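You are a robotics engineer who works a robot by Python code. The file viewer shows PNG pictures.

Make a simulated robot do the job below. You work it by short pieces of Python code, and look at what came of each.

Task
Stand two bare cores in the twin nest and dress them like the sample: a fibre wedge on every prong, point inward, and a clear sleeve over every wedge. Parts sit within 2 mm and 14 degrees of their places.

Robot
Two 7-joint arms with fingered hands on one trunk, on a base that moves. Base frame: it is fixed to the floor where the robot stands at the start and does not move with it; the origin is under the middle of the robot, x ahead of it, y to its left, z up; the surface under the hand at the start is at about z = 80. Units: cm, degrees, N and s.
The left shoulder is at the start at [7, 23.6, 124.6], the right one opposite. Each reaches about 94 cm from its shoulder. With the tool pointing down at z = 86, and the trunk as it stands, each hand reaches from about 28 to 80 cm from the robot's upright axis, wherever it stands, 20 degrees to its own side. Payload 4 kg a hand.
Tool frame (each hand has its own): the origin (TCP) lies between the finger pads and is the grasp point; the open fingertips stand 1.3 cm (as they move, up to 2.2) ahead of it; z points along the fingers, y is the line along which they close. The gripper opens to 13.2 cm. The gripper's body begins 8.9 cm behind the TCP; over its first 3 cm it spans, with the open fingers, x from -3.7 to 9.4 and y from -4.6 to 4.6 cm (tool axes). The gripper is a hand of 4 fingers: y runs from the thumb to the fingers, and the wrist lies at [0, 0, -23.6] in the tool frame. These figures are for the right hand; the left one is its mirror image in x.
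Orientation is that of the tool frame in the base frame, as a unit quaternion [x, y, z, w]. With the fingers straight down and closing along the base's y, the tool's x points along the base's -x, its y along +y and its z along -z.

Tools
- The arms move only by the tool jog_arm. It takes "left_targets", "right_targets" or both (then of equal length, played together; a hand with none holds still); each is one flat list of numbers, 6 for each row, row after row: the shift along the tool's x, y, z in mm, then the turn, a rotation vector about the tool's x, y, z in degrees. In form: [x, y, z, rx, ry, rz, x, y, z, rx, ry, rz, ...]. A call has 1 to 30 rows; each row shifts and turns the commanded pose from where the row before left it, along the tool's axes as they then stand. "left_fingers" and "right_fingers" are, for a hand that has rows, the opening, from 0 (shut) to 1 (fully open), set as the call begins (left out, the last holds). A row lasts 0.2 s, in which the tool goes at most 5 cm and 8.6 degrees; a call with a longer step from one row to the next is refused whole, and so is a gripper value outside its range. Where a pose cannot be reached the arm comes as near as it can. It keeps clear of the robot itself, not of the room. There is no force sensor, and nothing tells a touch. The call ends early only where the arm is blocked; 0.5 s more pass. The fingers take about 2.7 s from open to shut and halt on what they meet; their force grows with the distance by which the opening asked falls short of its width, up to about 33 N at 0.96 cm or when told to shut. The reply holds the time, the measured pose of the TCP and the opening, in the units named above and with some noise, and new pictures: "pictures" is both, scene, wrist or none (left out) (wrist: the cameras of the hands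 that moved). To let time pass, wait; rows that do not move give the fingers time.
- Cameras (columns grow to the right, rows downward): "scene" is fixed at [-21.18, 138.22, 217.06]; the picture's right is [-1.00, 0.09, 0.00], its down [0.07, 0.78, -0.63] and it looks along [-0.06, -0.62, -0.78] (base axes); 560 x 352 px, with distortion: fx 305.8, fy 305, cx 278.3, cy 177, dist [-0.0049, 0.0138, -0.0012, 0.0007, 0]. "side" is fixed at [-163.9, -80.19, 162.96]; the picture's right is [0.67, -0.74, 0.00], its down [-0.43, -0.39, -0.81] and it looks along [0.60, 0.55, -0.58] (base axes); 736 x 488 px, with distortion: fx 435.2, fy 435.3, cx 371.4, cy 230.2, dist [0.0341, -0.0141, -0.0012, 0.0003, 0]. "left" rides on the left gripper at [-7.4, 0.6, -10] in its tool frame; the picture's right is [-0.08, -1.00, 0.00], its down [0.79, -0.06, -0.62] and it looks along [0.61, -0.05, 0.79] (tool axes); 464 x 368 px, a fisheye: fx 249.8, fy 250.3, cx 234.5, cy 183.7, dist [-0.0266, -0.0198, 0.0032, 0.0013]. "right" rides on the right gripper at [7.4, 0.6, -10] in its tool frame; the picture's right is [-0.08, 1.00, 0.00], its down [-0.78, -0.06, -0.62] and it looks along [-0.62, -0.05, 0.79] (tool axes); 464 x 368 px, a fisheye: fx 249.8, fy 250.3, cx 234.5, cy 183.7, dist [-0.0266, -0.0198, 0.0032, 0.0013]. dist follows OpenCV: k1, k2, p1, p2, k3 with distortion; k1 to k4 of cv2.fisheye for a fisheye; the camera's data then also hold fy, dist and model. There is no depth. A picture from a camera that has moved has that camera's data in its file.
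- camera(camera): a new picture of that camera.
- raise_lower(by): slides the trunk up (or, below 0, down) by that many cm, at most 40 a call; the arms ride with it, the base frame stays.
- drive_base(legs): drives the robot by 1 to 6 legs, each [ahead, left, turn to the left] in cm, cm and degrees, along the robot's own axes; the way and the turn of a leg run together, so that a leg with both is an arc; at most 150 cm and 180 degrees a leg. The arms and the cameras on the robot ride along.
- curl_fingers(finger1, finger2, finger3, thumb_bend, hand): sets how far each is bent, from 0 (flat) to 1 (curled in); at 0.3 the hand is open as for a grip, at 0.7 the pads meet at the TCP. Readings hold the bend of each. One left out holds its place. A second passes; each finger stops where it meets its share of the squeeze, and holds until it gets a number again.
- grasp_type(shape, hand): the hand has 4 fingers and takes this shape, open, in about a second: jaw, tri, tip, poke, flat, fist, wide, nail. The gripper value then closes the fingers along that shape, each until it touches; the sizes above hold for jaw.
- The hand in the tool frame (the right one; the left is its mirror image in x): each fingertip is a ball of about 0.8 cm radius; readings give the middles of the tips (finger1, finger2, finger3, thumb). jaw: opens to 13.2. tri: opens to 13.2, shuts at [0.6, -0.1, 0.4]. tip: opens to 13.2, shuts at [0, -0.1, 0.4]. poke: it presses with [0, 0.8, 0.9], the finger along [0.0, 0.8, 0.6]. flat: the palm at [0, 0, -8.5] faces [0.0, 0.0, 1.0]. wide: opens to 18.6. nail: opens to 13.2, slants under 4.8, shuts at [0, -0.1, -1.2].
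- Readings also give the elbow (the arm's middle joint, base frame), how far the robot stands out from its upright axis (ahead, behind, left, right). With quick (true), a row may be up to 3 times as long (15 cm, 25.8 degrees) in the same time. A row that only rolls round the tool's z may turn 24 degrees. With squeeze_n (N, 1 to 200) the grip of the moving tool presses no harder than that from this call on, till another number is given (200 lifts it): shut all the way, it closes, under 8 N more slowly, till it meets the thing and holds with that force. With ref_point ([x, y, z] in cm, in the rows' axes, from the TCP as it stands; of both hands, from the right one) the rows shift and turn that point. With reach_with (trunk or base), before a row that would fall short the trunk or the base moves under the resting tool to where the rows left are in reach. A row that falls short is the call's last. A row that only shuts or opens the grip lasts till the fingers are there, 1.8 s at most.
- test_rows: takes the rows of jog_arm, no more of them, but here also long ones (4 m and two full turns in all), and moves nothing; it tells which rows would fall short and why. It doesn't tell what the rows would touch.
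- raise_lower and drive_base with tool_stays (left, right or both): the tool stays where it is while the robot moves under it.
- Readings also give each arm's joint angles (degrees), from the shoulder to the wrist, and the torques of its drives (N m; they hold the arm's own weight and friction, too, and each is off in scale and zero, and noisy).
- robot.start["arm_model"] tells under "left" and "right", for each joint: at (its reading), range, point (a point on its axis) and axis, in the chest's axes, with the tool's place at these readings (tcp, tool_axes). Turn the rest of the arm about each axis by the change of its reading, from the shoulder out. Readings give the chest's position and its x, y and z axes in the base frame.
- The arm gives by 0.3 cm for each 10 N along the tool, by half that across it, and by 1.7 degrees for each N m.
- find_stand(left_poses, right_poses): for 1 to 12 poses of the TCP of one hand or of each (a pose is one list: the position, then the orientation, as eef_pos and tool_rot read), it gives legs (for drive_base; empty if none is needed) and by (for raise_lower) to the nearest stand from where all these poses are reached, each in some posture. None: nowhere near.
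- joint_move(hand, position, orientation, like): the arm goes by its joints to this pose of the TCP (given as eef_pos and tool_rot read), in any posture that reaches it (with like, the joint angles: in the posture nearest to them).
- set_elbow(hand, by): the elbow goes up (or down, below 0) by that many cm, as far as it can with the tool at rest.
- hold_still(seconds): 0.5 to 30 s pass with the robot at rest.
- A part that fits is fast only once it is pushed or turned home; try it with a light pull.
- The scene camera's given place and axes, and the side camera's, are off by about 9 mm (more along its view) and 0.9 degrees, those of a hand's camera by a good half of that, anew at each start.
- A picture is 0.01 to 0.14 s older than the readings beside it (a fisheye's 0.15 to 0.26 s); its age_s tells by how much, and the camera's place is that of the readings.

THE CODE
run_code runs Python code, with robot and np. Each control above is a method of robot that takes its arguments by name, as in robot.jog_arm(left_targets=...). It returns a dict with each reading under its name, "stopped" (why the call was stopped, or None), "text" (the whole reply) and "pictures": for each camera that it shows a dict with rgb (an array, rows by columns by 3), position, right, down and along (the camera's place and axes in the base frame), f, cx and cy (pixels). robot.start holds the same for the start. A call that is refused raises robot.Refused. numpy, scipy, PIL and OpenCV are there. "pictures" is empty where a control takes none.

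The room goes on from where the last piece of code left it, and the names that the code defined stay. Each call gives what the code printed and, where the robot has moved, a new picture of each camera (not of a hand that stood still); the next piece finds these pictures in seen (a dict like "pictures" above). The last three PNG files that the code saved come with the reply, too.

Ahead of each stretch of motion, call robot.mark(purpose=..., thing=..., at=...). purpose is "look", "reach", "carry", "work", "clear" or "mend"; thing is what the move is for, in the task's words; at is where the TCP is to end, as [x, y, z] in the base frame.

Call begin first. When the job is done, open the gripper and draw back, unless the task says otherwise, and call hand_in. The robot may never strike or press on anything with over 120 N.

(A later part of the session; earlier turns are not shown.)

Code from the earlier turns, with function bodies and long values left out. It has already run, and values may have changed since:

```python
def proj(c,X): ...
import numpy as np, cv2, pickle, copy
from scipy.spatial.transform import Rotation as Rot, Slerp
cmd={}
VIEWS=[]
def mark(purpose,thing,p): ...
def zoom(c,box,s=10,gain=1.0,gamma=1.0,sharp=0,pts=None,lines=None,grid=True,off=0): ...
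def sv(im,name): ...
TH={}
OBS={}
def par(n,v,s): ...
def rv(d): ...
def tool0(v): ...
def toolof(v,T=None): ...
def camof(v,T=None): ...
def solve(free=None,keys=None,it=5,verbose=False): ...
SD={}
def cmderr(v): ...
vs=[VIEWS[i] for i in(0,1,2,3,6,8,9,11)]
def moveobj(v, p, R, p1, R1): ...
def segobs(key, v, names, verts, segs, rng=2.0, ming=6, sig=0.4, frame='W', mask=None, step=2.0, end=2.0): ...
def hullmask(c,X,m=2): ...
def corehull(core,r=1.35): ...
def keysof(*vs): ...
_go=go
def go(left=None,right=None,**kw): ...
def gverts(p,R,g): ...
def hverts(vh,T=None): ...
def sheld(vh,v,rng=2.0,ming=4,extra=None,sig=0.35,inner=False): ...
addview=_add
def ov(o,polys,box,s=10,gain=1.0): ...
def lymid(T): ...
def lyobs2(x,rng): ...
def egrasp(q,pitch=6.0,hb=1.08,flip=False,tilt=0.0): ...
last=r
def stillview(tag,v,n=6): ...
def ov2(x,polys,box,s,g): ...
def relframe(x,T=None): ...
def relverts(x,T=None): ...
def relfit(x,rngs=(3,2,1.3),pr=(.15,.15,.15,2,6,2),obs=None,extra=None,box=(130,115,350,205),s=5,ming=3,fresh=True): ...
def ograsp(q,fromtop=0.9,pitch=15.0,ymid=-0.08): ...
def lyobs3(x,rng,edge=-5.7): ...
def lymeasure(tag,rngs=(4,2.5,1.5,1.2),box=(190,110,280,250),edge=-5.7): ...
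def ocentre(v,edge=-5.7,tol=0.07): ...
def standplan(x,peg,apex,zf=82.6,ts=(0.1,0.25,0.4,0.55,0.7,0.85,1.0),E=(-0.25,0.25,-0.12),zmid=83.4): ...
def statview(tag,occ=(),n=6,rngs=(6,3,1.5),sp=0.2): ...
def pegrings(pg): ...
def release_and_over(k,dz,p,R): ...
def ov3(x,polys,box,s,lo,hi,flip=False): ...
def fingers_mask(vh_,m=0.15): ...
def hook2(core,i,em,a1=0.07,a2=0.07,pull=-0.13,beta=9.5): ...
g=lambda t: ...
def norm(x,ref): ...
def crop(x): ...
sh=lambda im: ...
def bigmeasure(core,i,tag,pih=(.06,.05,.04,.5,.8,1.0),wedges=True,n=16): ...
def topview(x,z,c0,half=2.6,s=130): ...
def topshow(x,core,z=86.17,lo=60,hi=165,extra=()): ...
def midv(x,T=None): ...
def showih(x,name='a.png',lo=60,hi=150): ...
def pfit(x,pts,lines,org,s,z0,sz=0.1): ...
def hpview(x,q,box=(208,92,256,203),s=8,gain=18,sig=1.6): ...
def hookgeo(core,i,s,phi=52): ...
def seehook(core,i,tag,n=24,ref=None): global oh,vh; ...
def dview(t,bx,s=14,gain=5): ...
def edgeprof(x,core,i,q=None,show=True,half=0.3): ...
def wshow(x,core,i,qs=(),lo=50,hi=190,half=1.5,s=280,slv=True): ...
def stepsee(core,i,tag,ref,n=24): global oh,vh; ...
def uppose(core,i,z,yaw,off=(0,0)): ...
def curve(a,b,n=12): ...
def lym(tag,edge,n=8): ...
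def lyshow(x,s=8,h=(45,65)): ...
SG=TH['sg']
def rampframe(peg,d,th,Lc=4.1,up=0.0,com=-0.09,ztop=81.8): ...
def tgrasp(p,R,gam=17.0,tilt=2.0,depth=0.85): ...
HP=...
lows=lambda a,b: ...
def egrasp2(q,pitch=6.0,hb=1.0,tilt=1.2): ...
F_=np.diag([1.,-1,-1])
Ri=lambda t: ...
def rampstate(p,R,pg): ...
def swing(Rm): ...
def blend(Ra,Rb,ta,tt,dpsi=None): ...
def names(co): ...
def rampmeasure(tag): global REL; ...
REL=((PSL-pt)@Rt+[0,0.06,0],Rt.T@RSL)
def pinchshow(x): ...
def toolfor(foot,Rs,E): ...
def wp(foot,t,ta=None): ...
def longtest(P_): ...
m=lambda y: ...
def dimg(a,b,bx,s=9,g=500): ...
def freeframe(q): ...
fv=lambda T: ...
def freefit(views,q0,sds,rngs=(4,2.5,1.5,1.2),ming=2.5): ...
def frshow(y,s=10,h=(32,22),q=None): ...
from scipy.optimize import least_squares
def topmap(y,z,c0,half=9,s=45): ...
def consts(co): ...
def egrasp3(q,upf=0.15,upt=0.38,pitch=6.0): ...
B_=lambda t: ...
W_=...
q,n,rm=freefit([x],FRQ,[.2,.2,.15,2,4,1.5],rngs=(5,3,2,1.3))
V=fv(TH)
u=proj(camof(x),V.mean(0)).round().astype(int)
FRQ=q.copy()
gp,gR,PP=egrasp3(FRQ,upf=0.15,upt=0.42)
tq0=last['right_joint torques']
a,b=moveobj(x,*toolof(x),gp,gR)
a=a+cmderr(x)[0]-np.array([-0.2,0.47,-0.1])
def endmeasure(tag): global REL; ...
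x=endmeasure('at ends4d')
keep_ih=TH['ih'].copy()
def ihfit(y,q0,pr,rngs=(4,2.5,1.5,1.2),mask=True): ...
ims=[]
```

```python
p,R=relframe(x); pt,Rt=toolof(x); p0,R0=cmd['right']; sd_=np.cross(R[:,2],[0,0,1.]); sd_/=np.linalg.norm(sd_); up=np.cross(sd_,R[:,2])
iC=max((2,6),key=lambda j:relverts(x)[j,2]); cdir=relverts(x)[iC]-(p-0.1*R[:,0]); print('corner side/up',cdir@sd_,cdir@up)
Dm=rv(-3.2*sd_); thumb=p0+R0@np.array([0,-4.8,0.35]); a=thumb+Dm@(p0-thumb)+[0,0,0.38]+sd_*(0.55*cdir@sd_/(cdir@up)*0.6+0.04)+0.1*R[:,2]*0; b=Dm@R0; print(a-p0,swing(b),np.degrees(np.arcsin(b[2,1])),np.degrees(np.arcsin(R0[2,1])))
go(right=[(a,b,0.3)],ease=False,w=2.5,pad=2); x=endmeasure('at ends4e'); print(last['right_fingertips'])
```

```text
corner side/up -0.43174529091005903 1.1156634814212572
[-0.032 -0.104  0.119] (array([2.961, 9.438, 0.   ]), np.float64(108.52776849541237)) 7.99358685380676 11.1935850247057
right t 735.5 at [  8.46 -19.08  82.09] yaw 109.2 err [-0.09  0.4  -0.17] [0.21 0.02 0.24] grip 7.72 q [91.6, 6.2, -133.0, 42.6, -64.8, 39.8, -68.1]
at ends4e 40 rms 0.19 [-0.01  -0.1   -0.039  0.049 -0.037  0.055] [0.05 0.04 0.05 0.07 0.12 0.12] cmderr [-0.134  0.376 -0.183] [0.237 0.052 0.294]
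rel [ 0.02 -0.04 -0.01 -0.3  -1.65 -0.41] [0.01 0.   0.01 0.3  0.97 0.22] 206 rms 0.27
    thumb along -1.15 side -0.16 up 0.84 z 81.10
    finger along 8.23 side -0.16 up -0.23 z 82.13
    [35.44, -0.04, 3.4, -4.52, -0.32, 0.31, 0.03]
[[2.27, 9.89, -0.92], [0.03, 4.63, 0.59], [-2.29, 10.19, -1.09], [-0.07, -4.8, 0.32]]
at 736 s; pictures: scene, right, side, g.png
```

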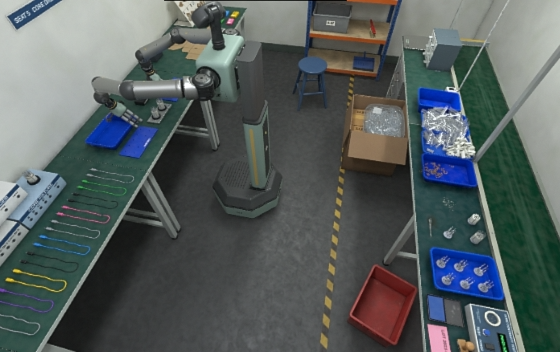

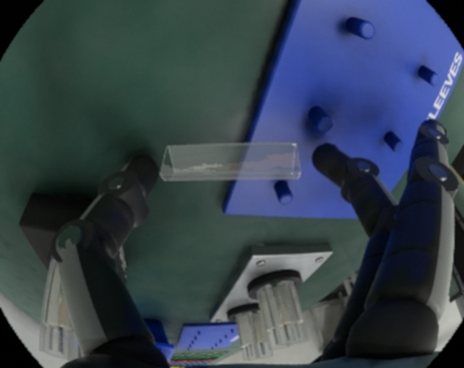

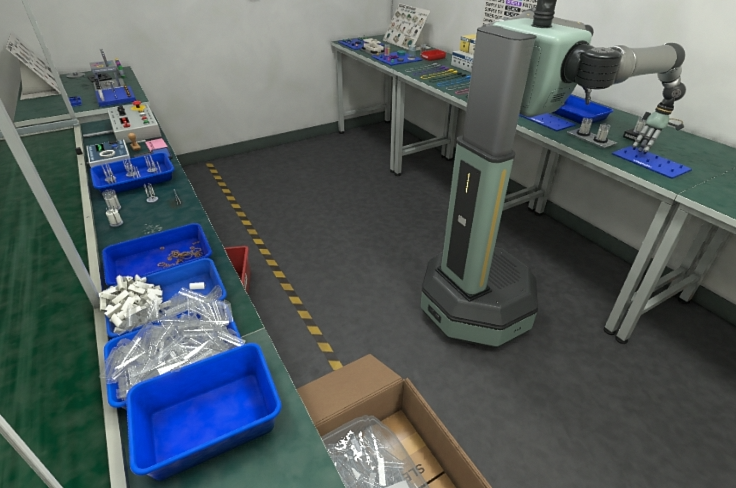

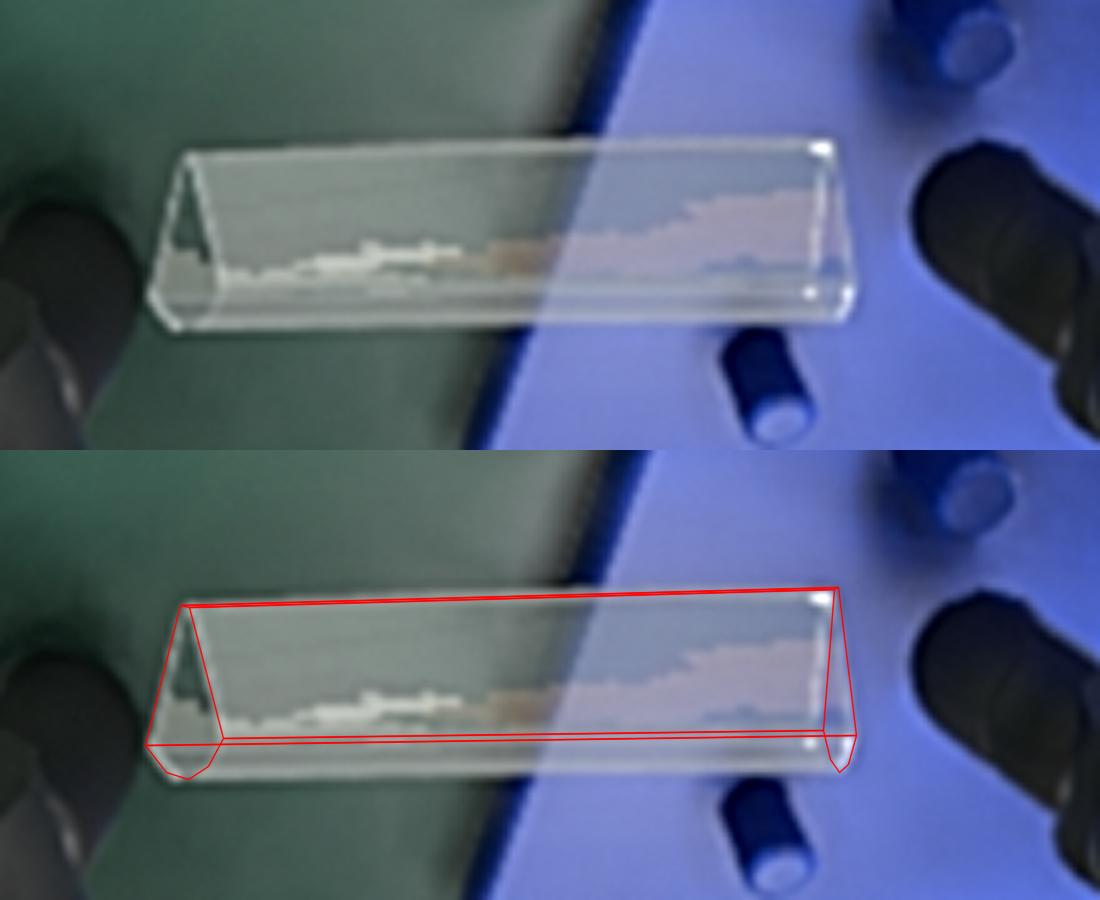

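```python
p,R=relframe(x); mark('mend','clear sleeve',cmd['right'][0]); go(right=[cmd['right']],rf=0.0,squeeze_n=4,pad=3); print(last['right_grip_width'],last['right_fingertips'],last['right_joint torques'])
xg=stillview('grip ends4e',x,n=12); pt,Rt=toolof(xg); REL=((p-pt)@Rt+[0,0.1,-0.05],Rt.T@R)
relfit(xg,rngs=(6,4,3,2,1.3),pr=(.15,.2,.15,4,5,3)); p,R=relframe(xg); V=relverts(xg); print(V[:7,2].min(),V[7:,2].min(),R.round(2))
def sockets(x):
    p,R=relframe(x); pt,Rt=toolof(x); I0=p-0.1*R[:,0]; sd_=np.cross(R[:,2],[0,0,1.]); sd_/=np.linalg.norm(sd_); up=np.cross(sd_,R[:,2])
    for nm,j in(('thumb',3),('finger',1)): f=pt+Rt@np.array(last['right_fingertips'][j]); d_=f-I0; print('   ',nm,'along %.2f side %.2f up %.2f z %.2f'%(d_@R[:,2],d_@sd_,d_@up,f[2]))
sockets(xg)
```

```text
right t 737.4 at [  8.48 -19.12  82.1 ] yaw 109.2 err [-0.08  0.36 -0.16] [0.21 0.02 0.24] grip 5.79 q [91.6, 6.2, -133.0, 42.6, -64.8, 39.8, -68.1]
5.79 [[2.36, 9.16, -0.36], [-0.04, 3.58, 0.48], [-2.29, 9.03, -0.35], [0.06, -4.04, 0.5]] [35.92, 0.3, 3.62, -4.22, -0.26, 0.21, 0.08]
rel [ 0.09  0.15 -0.06  4.9   4.8  -0.23] [0.04 0.02 0.06 0.53 4.04 0.34] 170 rms 0.52
80.23305207017903 81.15362084725288 [[ 0.19  0.3  -0.94]
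 [-0.79 -0.51 -0.33]
 [-0.58  0.8   0.14]]
    thumb along -0.70 side -0.13 up 0.17 z 81.01
    finger along 6.92 side -0.05 up 0.21 z 82.10
at 737 s; pictures: scene, right, side, g.png
```

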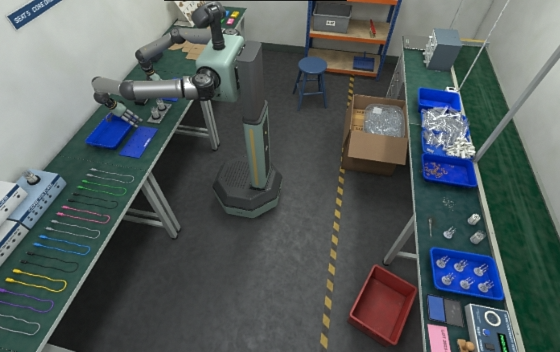

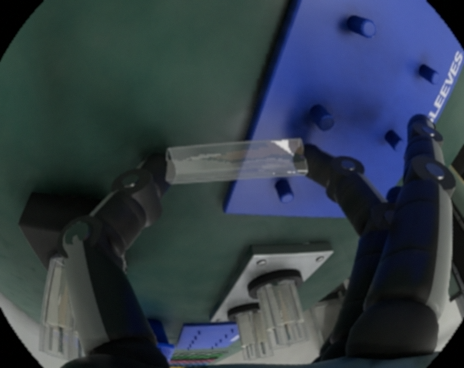

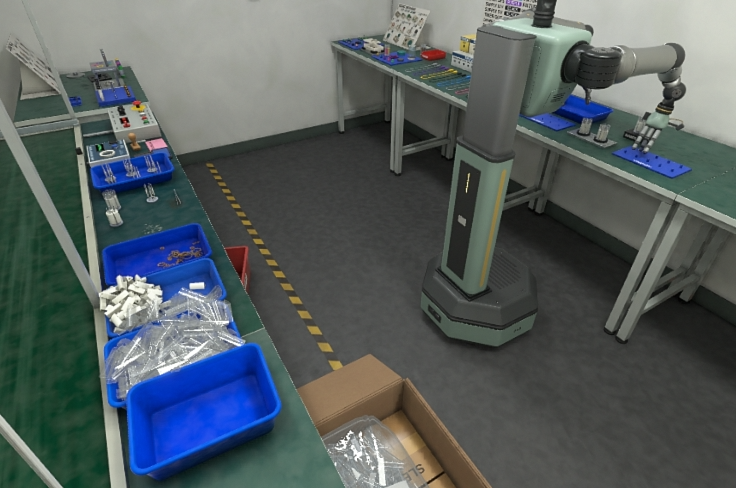

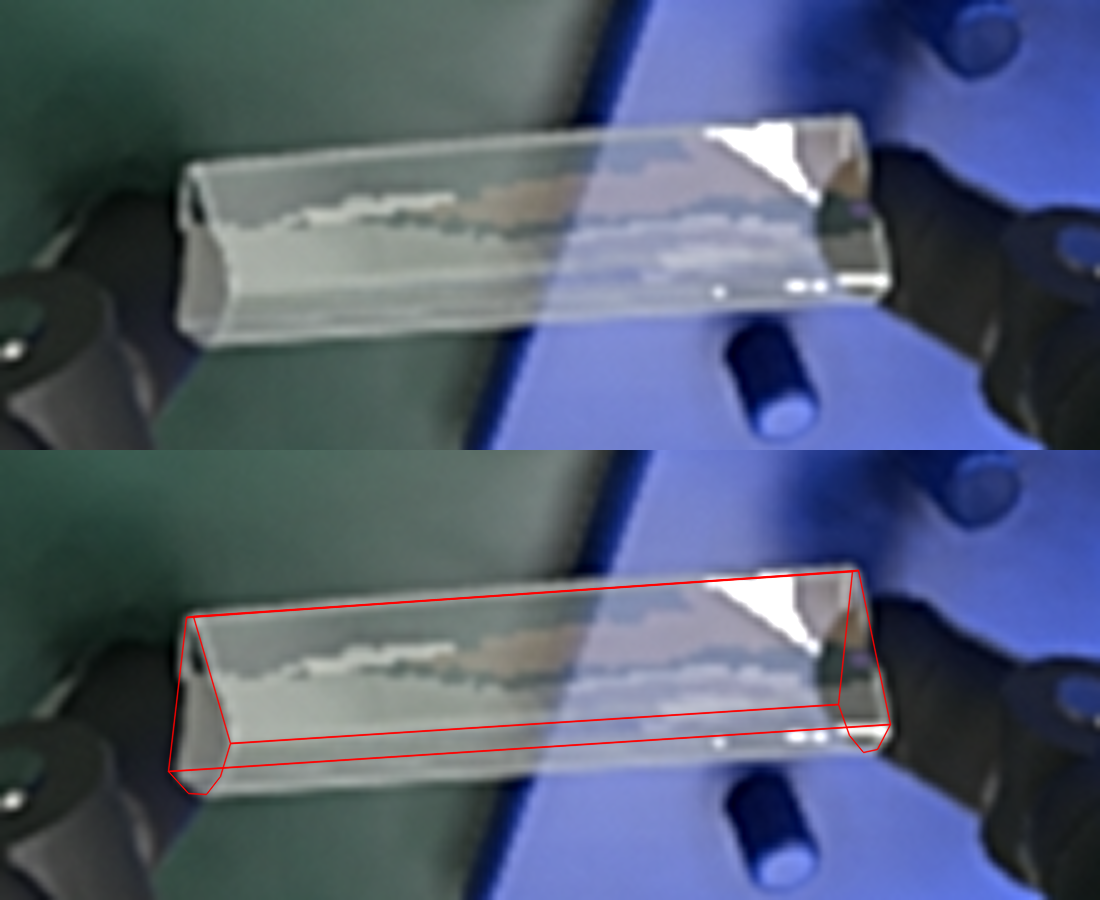

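```python
par('rel',TH['rel']+[0.04,0,-0.15,1.0,0,0],[.1,.1,.1,2,4,2]); relfit(xg,rngs=(3,2,1.3),pr=(.1,.1,.1,2,4,2),fresh=False); sockets(xg); p,R=relframe(xg); print(R.round(2))
print(TH['sgrid'],TH['s1'],TH['s0'])
```

```text
rel [ 0.22  0.09 -0.26  4.78  1.9  -0.27] [0.03 0.03 0.05 0.48 3.28 0.34] 171 rms 0.32
    thumb along -0.64 side 0.01 up -0.01 z 81.01
    finger along 6.98 side 0.12 up 0.02 z 82.10
[[ 0.18  0.31 -0.93]
 [-0.77 -0.55 -0.33]
 [-0.62  0.77  0.14]]
[ -1.03 -17.35  -0.15] [ -1.15  -22.33  353.479] [ -1.211 -17.261 144.396]
at 737 s; pictures: g.png
```

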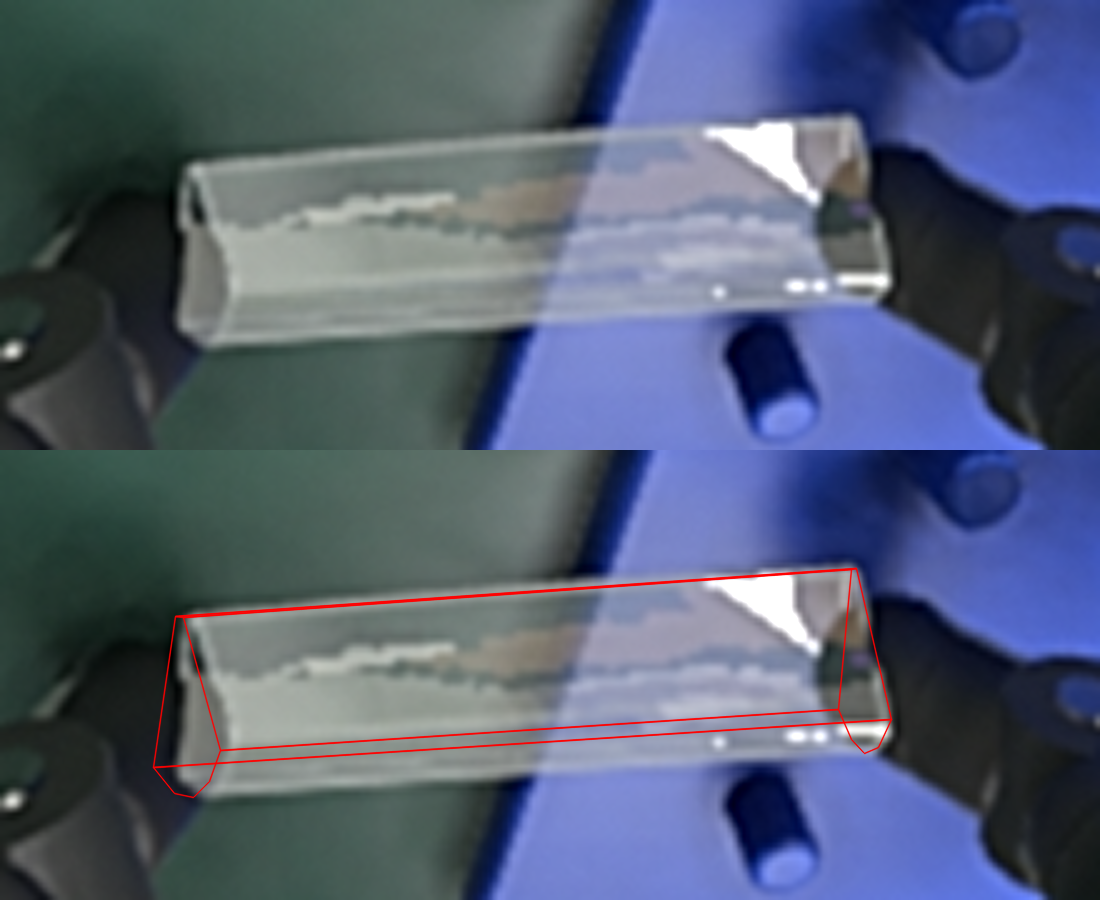

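```python
px=lambda a,b:np.array([a/5+130-0.5,b/5+115-0.5]); c_=camof(xg); V0=relverts(xg); iC=max((2,6),key=lambda j:V0[j,2]); iB=8-iC; iA=max((0,1),key=lambda j:V0[j,2])
def f_(q):
    T=dict(TH); T['rel']=q; U=proj(c_,relverts(xg,T)); r=[U[iA]-px(183,165),U[iC]-px(176,325),U[iB]-px(236,290),U[iA+7]-px(858,114),U[iC+7]-px(893,282)]
    lo0=U[:7,1].max(); lo1=U[7:,1].max(); return np.r_[np.concatenate(r),2*(lo0-px(0,349)[1]),2*(lo1-px(0,303)[1])]
e=least_squares(f_,TH['rel']); print(e.x.round(2),e.fun.round(1)); par('rel',e.x,[.04,.03,.03,0.7,1.5,0.7]); relfit(xg,rngs=(1.5,1.2),pr=(.04,.02,.02,0.5,1.0,0.7),fresh=False); sockets(xg); p,R=relframe(xg); print(R.round(2))
```

```text
[ 0.09  0.16 -0.08  4.37  8.2  -1.04] [ 0.7  1.  -0.9  0.9 -0.3 -0.3  0.7  1.2 -0.2 -0.3 -0.6 -0.6]
rel [ 0.13  0.17 -0.1   4.51 10.95 -0.84] [0.01 0.02 0.02 0.32 0.49 0.26] 169 rms 0.34
    thumb along -0.72 side -0.12 up 0.17 z 81.01
    finger along 6.90 side 0.01 up 0.16 z 82.10
[[ 0.22  0.28 -0.93]
 [-0.84 -0.42 -0.33]
 [-0.49  0.86  0.14]]
at 737 s; pictures: g.png
```

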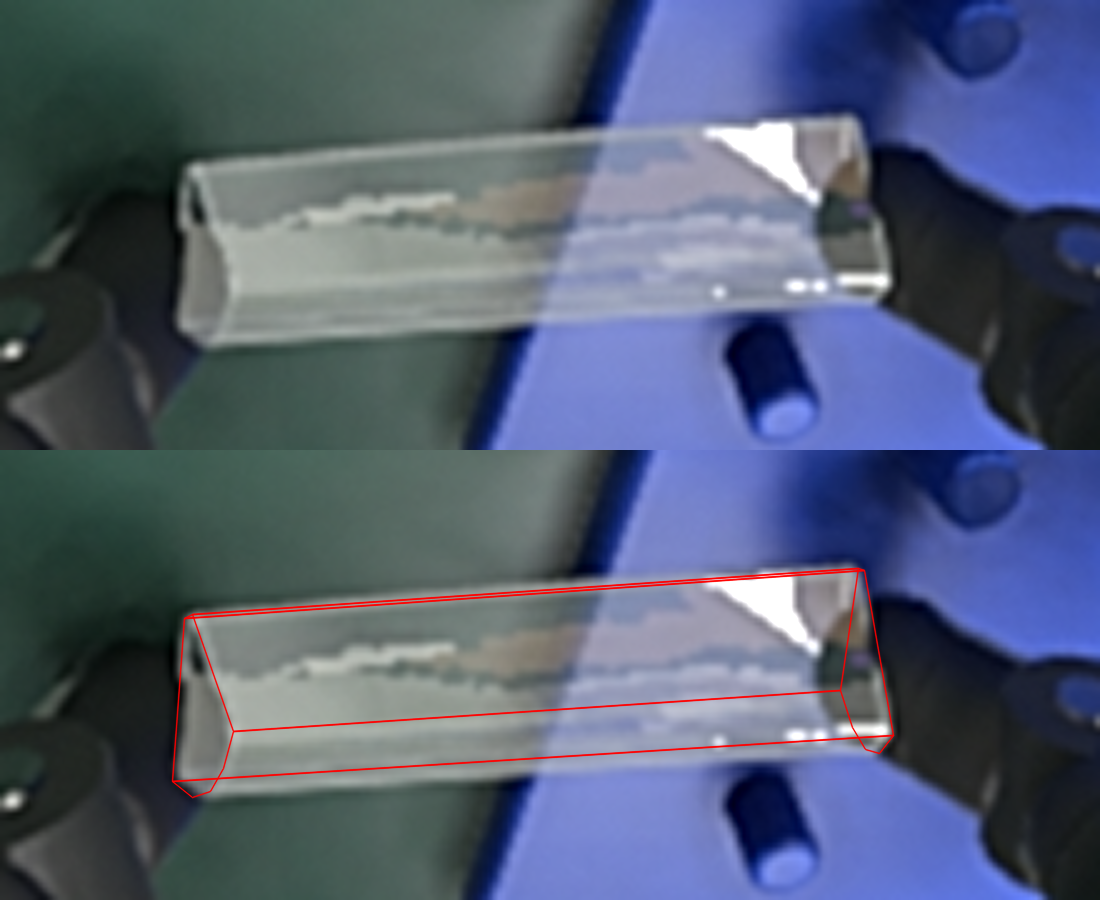

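```python
TH['rel'][4]-=1.2; p,R=relframe(xg); pt,Rt=toolof(xg); REL=((p+R[:,2]*SG[4]-pt)@Rt,Rt.T@R@F_); par('rel',np.zeros(6),[.05,.05,.05,1,2,1]); p,R=relframe(xg)
PG=np.array([-1.20,-22.31]); DR=205.0; ft=np.array(last['right_fingertips'])
for thr in(7,8,9):
    p1,R1=rampframe(PG,DR,thr,Lc=3.9,up=0.05); a,b=moveobj(xg,p,R,p1,R1); a_=a+cmderr(xg)[0]; print(thr,swing(b),'tips',(a_+ft@b.T).round(2).tolist())
p1,R1=rampframe(PG,DR,8.0,Lc=3.9,up=0.75); a,b=moveobj(xg,p,R,p1,R1); a=a+cmderr(xg)[0]-np.array([-0.22,0.3,-0.05]); p0,R0=cmd['right']; B_=lambda t:blend(R0,b,t,t,-175)
W_=[(p0+[0,0,0.8],R0,0.5),(p0+[-0.2,-0.1,2.2],R0,0.9)]+[(np.r_[(p0+(a-p0)*t)[:2],85.0+0.3*np.sin(np.pi*t)],B_(t),1.0) for t in(0.1,0.3,0.5,0.7,0.9)]+[(a+[0,0,0.5],b,0.8),(a,b,0.4)]
for a_,b_,_ in W_:
    P_=a_+np.vstack([ft,[[0,-6.5,-4.8],[2.3,9,-4.5],[-2.3,9,-4.5]]])@b_.T; V=gverts(a_+b_@REL[0],b_@REL[1],SG)
    print(a_.round(1),'low tip %.1f sleeve %.1f'%(P_[:,2].min()-1,V[:,2].min()),'to core %.1f'%(np.linalg.norm(P_[:,:2]-TH['nR'][:2],axis=1).min()-3.05),'to block %.1f'%(min(np.linalg.norm([max(14.7-f[0],0),max(-14-f[1],0),max(f[2]-83,0)]) for f in P_)-1))
print(longtest(W_))
```

```text
7 (array([-12.387,   2.223,   0.   ]), np.float64(-65.02445545619216)) tips [[7.04, -15.8, 81.91], [2.98, -20.39, 82.22], [8.9, -19.98, 82.75], [-3.95, -23.42, 83.14]]
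8 (array([-12.812,   3.116,   0.   ]), np.float64(-64.93427283467223)) tips [[7.04, -15.8, 81.74], [2.99, -20.39, 82.15], [8.91, -19.98, 82.58], [-3.93, -23.41, 83.2]]
9 (array([-13.238,   4.009,   0.   ]), np.float64(-64.84397647003296)) tips [[7.03, -15.8, 81.57], [2.99, -20.39, 82.08], [8.92, -19.97, 82.41], [-3.91, -23.4, 83.26]]
[  8.6 -19.5  83.1] low tip 81.0 sleeve 81.2 to core 12.9 to block 3.9
[  8.4 -19.6  84.5] low tip 82.4 sleeve 82.6 to core 13.0 to block 4.1
[  7.7 -19.7  85.1] low tip 83.0 sleeve 83.1 to core 10.4 to block 5.5
[  6.  -20.2  85.2] low tip 83.4 sleeve 83.3 to core 5.9 to block 9.2
[  4.3 -20.7  85.3] low tip 83.7 sleeve 83.6 to core 4.6 to block 10.8
[  2.6 -21.2  85.2] low tip 83.1 sleeve 83.2 to core 4.5 to block 7.0
[  0.8 -21.8  85.1] low tip 82.6 sleeve 83.1 to core 7.8 to block 5.7
[ -0.  -22.   84.4] low tip 82.0 sleeve 82.6 to core 10.1 to block 6.7
[ -0.  -22.   83.9] low tip 81.5 sleeve 82.1 to core 10.1 to block 6.7
every row is in reach
right fingertips at the last pose, as now bent (base frame): [[45.2, -47.2, 82.5], [39.9, -50.3, 82.8], [45.7, -51.7, 83.2], [32.5, -51.2, 84.0]]
at 737 s; pictures: scene, side
```

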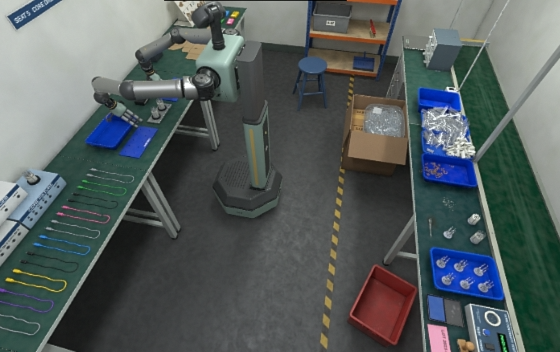

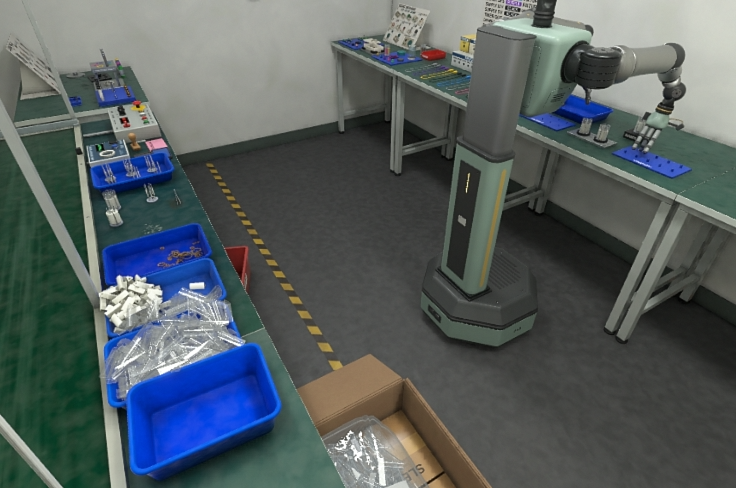

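```python
mark('mend','clear sleeve',a-[0,0,0.7]); go(right=W_,w=8,pad=3); assert last['right_grip_width']>5
xm=statview('over ramp2',occ=[relverts],n=16); relfit(xm,pr=(.06,.06,.05,1,3,1),fresh=False); p,R=relframe(xm); rampstate(p,R,PG); sockets(xm); V=relverts(xm)
u=proj(camof(xm),np.r_[PG,81.5]).round().astype(int); sv(ov(xm,[V[:7],V[7:]]+pegrings(PG),(u[0]-35,u[1]-30,u[0]+35,u[1]+35),12,1.5),'a.png')
```

```text
right t 744.5 at [ -0.14 -21.86  83.79] yaw -65.3 err [-0.13  0.15 -0.08] [0.37 0.27 0.29] grip 5.77 q [99.5, 18.6, -124.8, 82.7, -72.2, 9.7, 126.3]
over ramp2 26 rms 0.25 [-0.109  0.097  0.054  0.009  0.006  0.065] [0.02 0.09 0.02 0.1  0.13 0.09] cmderr [-0.141  0.175 -0.062] [0.19  0.106 0.414]
rel [-0.   -0.04 -0.01  0.98  2.54  0.35] [0.02 0.02 0.04 0.41 1.11 0.28] 169 rms 0.12
   weight line beside the peg -0.14, contact at 3.76, gap 0.76, low edge 1.23, slope 8.9, roll -2.8
    thumb along 7.39 side 0.11 up 0.09 z 83.89
    finger along -0.23 side 0.03 up 0.21 z 82.83
at 745 s; pictures: scene, right, side, g.png, a.png
```

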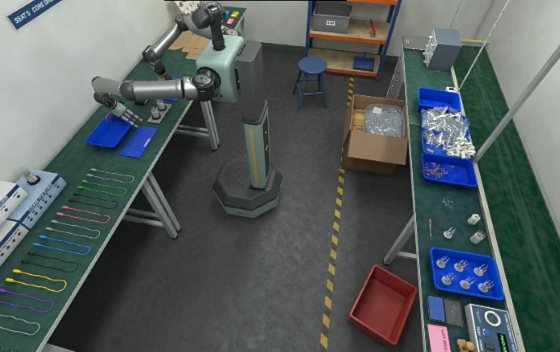

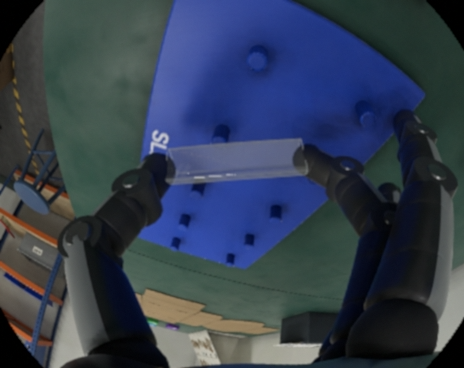

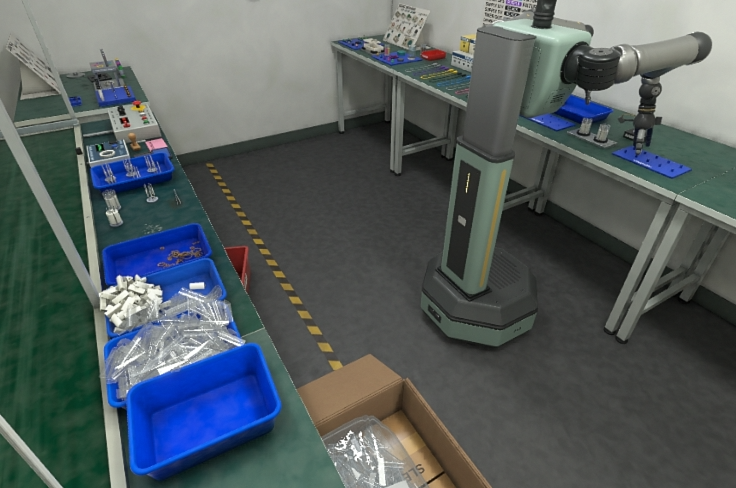

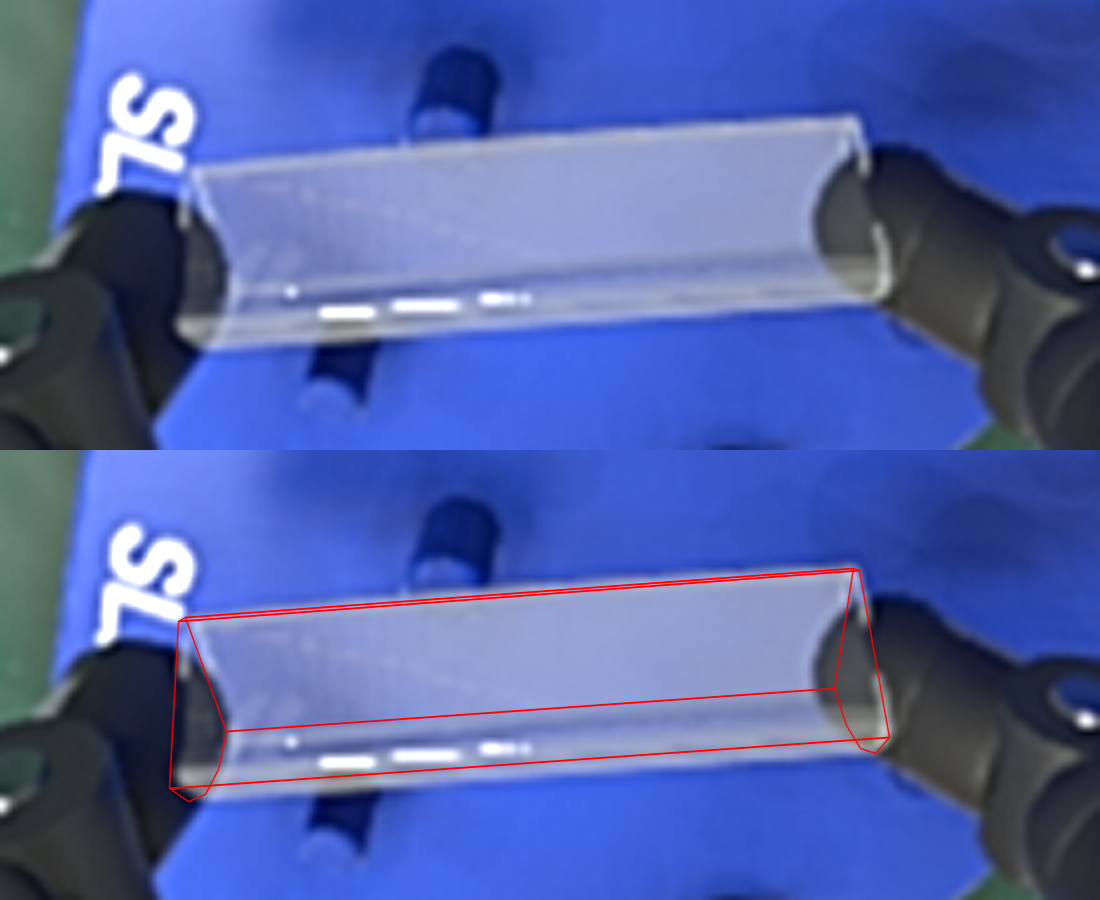

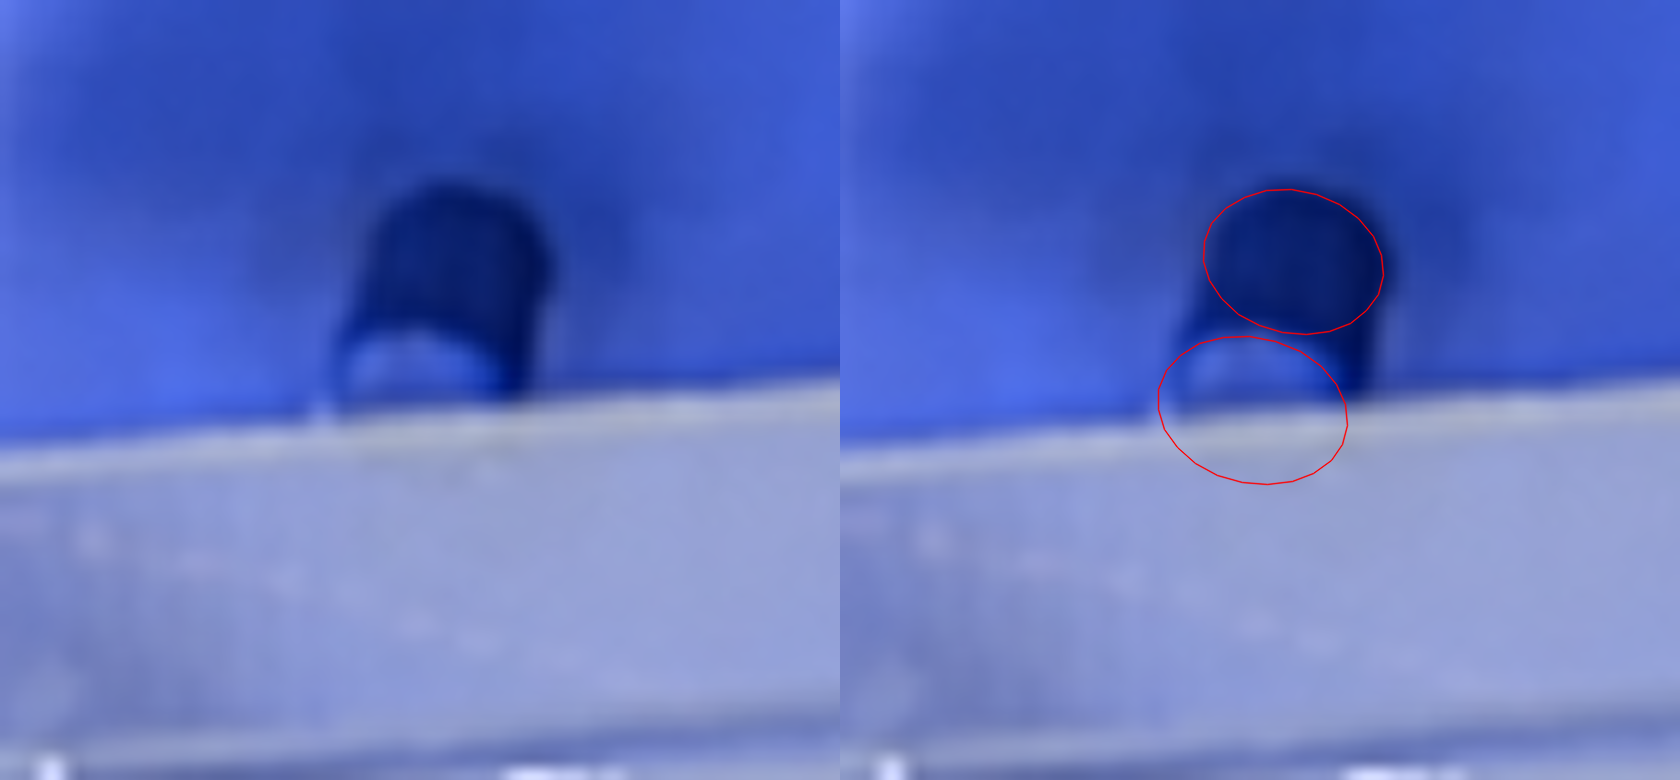

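```python
import inspect
PG=np.array([-1.15,-22.27])
p,R=relframe(xm); rampstate(p,R,PG)
p1,R1=rampframe(PG,DR,8.0,Lc=3.9,up=0.06); rampstate(p1,R1,PG)
a,b=moveobj(xm,p,R,p1,R1)
print(a,cmd['right'][0],a-cmd['right'][0], Rot.from_matrix(b@cmd['right'][1].T).as_rotvec(degrees=True))
print(cmderr(xm))
print(lows(a+cmderr(xm)[0],b)-80.69)
print(last['right_fingertips'])
print(HP)
```

```text
weight line beside the peg -0.16, contact at 3.70, gap 0.75, low edge 1.23, slope 8.9, roll -2.8
   weight line beside the peg 0.00, contact at 3.89, gap 0.06, low edge 0.63, slope 8.0, roll -0.0
[ -0.034 -21.803  83.17 ] [ -0.014 -22.008  83.87 ] [-0.02   0.205 -0.7  ] [-2.185 -1.957  0.808]
(array([-0.141,  0.175, -0.062]), array([0.19 , 0.106, 0.414]))
[ 1.512  2.817  5.857  0.867  0.758  1.798 12.436 11.262  8.299  9.473 17.3   19.708]
[[2.32, 8.73, -0.05], [-0.04, 3.58, 0.48], [-2.29, 8.82, -0.07], [0.06, -4.04, 0.5]]
[((0, -2.2, 0.4), 0.8), ((0, -3.4, -1.0), 1.0), ((0, -5.3, -4.0), 1.1), ((0, 2.1, 0.5), 0.8), ((2.3, 10.2, -1.1), 0.9), ((-2.3, 10.2, -1.1), 0.9), ((-3.7, -4.6, -8.9), 0), ((-3.7, 4.6, -8.9), 0), ((9.4, 4.6, -8.9), 0), ((9.4, -4.6, -8.9), 0), ((-4, -5.1, -13.8), 0), ((0, 0, -23.6), 5.5)]
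at 745 s; pictures: none, as the robot has not moved
```

```python
e=cmderr(xm)[0]
print([(a+e+b@np.array(f))[2]-0.8-80.69 for f in last['right_fingertips']])
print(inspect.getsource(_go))
```

```text
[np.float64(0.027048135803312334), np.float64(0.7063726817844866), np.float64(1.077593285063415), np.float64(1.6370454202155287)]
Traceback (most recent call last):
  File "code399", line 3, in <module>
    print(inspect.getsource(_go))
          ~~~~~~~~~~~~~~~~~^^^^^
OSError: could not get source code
at 745 s; pictures: none, as the robot has not moved
```

```python
p1,R1=rampframe(PG,DR,6.8,Lc=3.9,up=0.06); rampstate(p1,R1,PG)
a,b=moveobj(xm,p,R,p1,R1)
e=cmderr(xm)[0]; E_=np.array([-0.17,0.22,-0.055]); a=a+e-E_
print([round((a+E_+b@np.array(f))[2]-0.8-80.69,2) for f in last['right_fingertips']])
mark('mend','the last clear sleeve, laid on its peg to be gripped anew',a)
go(right=[(a,b)],v=0.4,w=2,pad=1)
xm=statview('on ramp2',occ=[lambda x:gverts(p1,R1,SG)])
relfit(xm,fresh=False,pr=(.06,.06,.06,1,2,1),box=(100,100,380,225),s=4); p,R=relframe(xm); rampstate(p,R,PG); print(last['right_joint torques'],last['right_opening'] if 'right_opening' in last else '')
```

```text
weight line beside the peg -0.00, contact at 3.89, gap 0.06, low edge 0.71, slope 6.8, roll -0.0
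[np.float64(0.22), np.float64(0.79), np.float64(1.28), np.float64(1.57)]
right t 745.7 at [ -0.15 -21.68  83.09] yaw -65.3 err [-0.13  0.18 -0.09] [ 0.09  0.32 -0.09] grip 5.77 q [99.0, 18.2, -125.1, 85.1, -71.7, 5.2, 129.4]
on ramp2 23 rms 0.52 [-0.215  0.283  0.068  0.3    0.112 -0.   ] [0.02 0.1  0.03 0.12 0.14 0.11] cmderr [-0.22   0.324  0.044] [ 0.388  0.161 -0.017]
rel [-0.   -0.04 -0.02  1.3   2.56  0.56] [0.02 0.02 0.04 0.41 1.12 0.28] 169 rms 0.13
   weight line beside the peg 0.13, contact at 3.88, gap 0.16, low edge 0.79, slope 7.0, roll -0.2
[31.9, 0.55, 6.73, -1.68, -0.53, -0.08, 0.08]
at 746 s; pictures: scene, right, side, g.png
```

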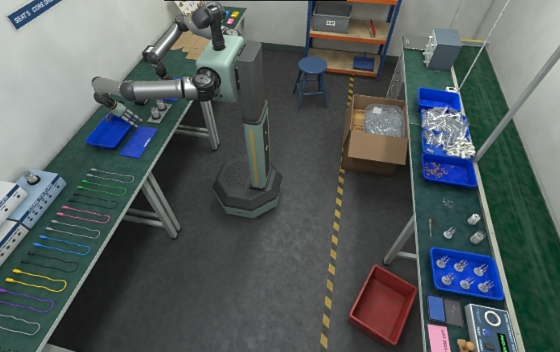

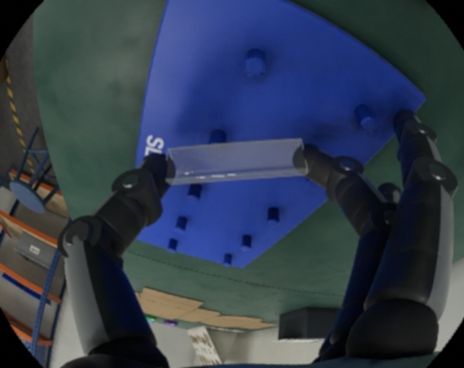

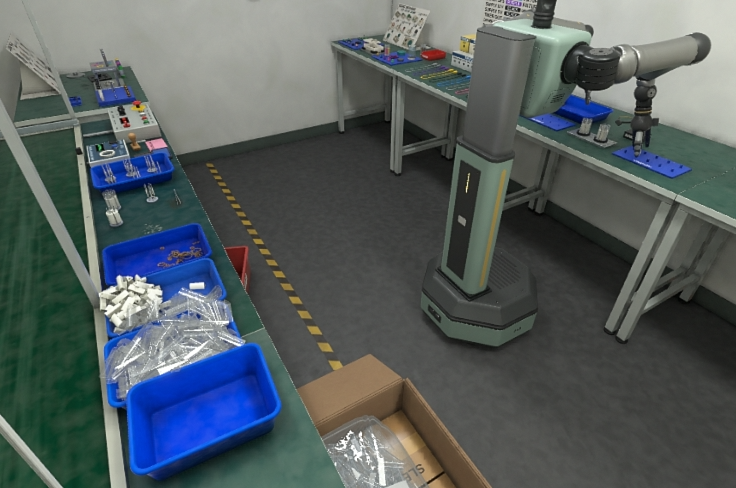

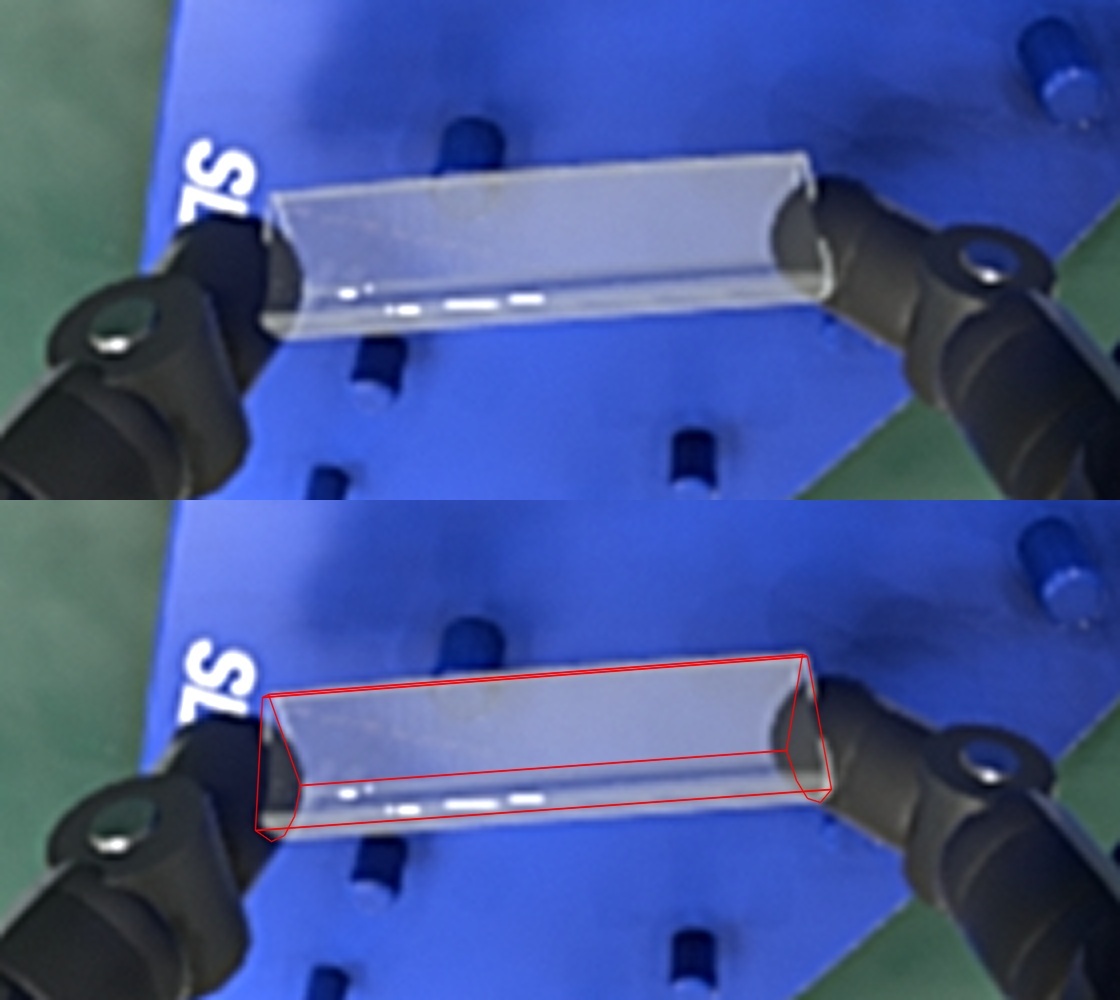

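```python
pr_=[]
for pg in [PG,PG+[6,0],PG+[0,5],PG+[6,5],PG+[0,-5],PG+[6,-5]]:
    pr_+=pegrings(pg) if True else []
A=ov(xm,pr_,(150,30,400,230),4,1.5); sv(A,'g.png')
```

```text
at 746 s; pictures: g.png
```

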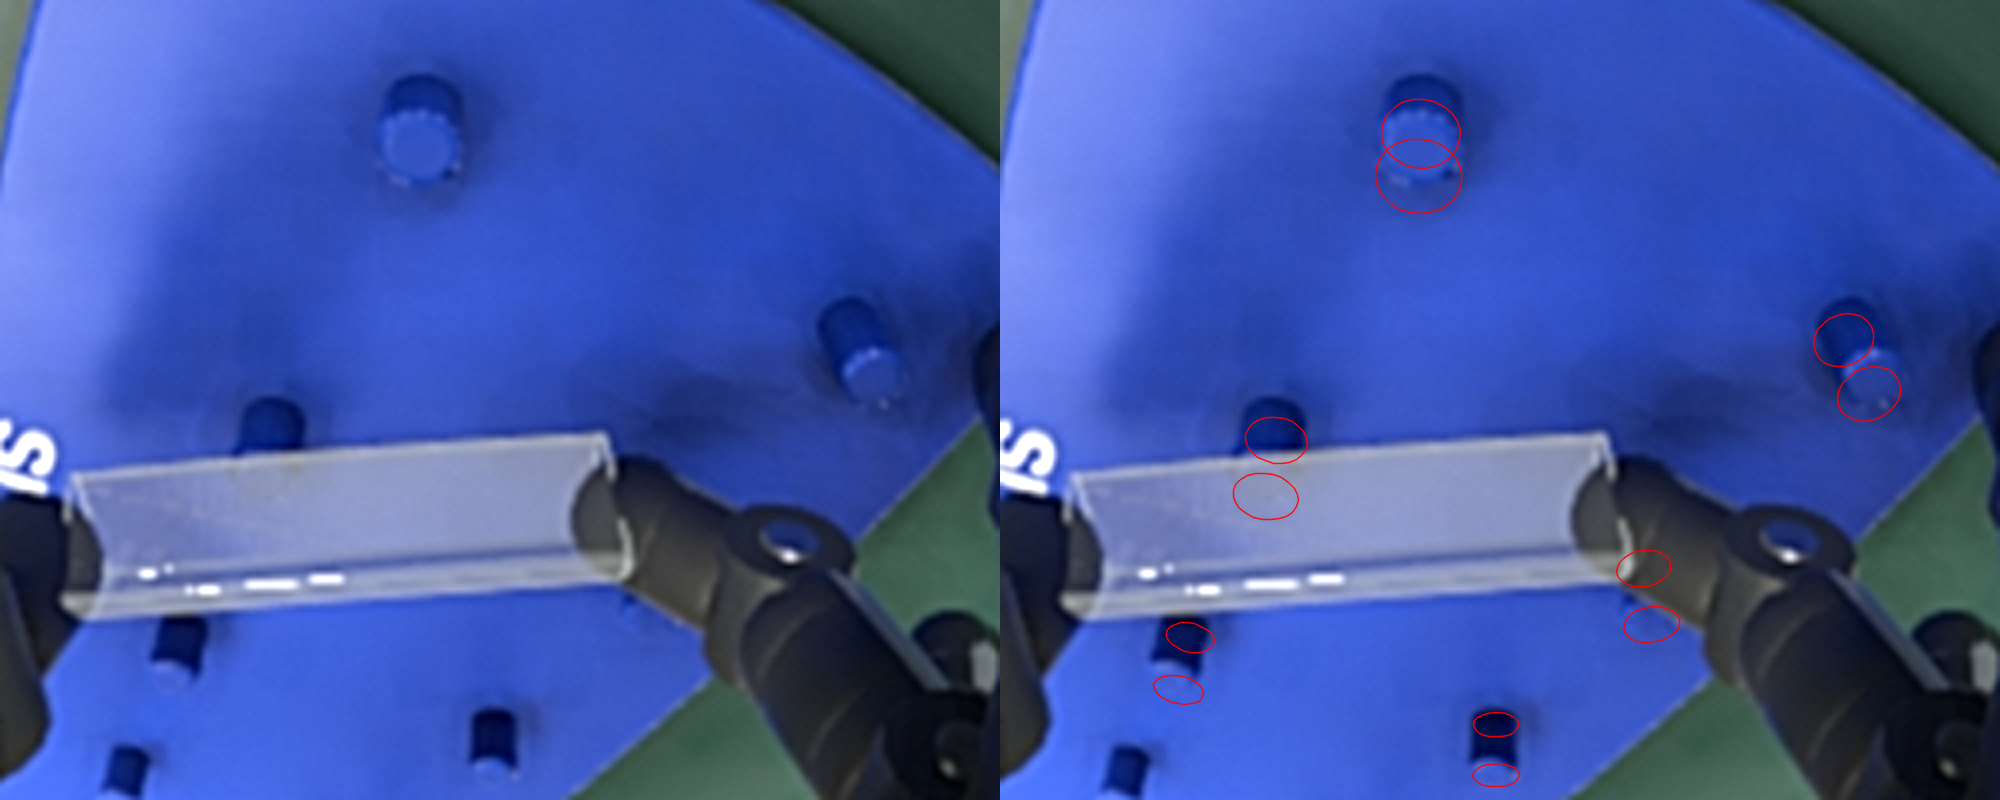

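```python
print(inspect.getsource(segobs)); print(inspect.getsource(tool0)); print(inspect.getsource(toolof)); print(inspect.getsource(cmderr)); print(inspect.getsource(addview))
vs=[v for v in (VIEWS.values() if isinstance(VIEWS,dict) else VIEWS)][-4:]
for v in vs: print(v['id'],v.get('tag'),TH['v%d'%v['id']],cmderr(v))
```

```text
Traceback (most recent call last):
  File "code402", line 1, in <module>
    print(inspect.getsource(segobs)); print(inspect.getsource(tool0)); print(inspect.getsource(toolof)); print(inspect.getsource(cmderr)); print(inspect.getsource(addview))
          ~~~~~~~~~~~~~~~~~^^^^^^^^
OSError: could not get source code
at 746 s; pictures: none, as the robot has not moved
```

```python
vs=[v for v in (VIEWS.values() if isinstance(VIEWS,dict) else VIEWS)][-4:]
for v in vs: print(v['id'],v.get('tag'),TH['v%d'%v['id']],cmderr(v), list(v.keys()))
```

```text
523 at ends4e [-0.01  -0.1   -0.039  0.049 -0.037  0.055] (array([-0.134,  0.376, -0.183]), array([0.237, 0.052, 0.294])) ['position', 'right', 'down', 'along', 'f', 'cx', 'cy', 'fy', 'dist', 'model', 'age_s', 'rgb', 'rgbf', 'hand', 'tag', 'cmd', 'read', 'id', 'tool0', 'hm']
524 grip ends4e [-0.015 -0.061 -0.049  0.041 -0.032  0.062] (array([-0.134,  0.376, -0.183]), array([0.237, 0.052, 0.294])) ['position', 'right', 'down', 'along', 'f', 'cx', 'cy', 'fy', 'dist', 'model', 'age_s', 'rgb', 'rgbf', 'hand', 'tag', 'cmd', 'read', 'id', 'tool0', 'hm']
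525 over ramp2 [-0.109  0.097  0.054  0.009  0.006  0.065] (array([-0.141,  0.175, -0.062]), array([0.19 , 0.106, 0.414])) ['position', 'right', 'down', 'along', 'f', 'cx', 'cy', 'fy', 'dist', 'model', 'age_s', 'rgb', 'rgbf', 'hand', 'tag', 'cmd', 'read', 'id', 'tool0', 'hm']
526 on ramp2 [-0.215  0.283  0.068  0.3    0.112 -0.   ] (array([-0.22 ,  0.324,  0.044]), array([ 0.388,  0.161, -0.017])) ['position', 'right', 'down', 'along', 'f', 'cx', 'cy', 'fy', 'dist', 'model', 'age_s', 'rgb', 'rgbf', 'hand', 'tag', 'cmd', 'read', 'id', 'tool0', 'hm']
at 746 s; pictures: none, as the robot has not moved
```

```python
TH['v526']=TH['v525'].copy(); print(cmderr(xm))
p,R=relframe(xm); rampstate(p,R,PG)
pr_=[]
for pg in [PG,PG+[6,0],PG+[0,5],PG+[6,5],PG+[0,-5],PG+[6,-5]]: pr_+=pegrings(pg)
A=ov(xm,pr_,(150,30,400,230),4,1.5); sv(A,'g.png')
```

```text
(array([-0.115,  0.138,  0.03 ]), array([0.098, 0.054, 0.049]))
   weight line beside the peg -0.09, contact at 3.90, gap 0.15, low edge 0.78, slope 7.0, roll 0.1
at 746 s; pictures: g.png
```

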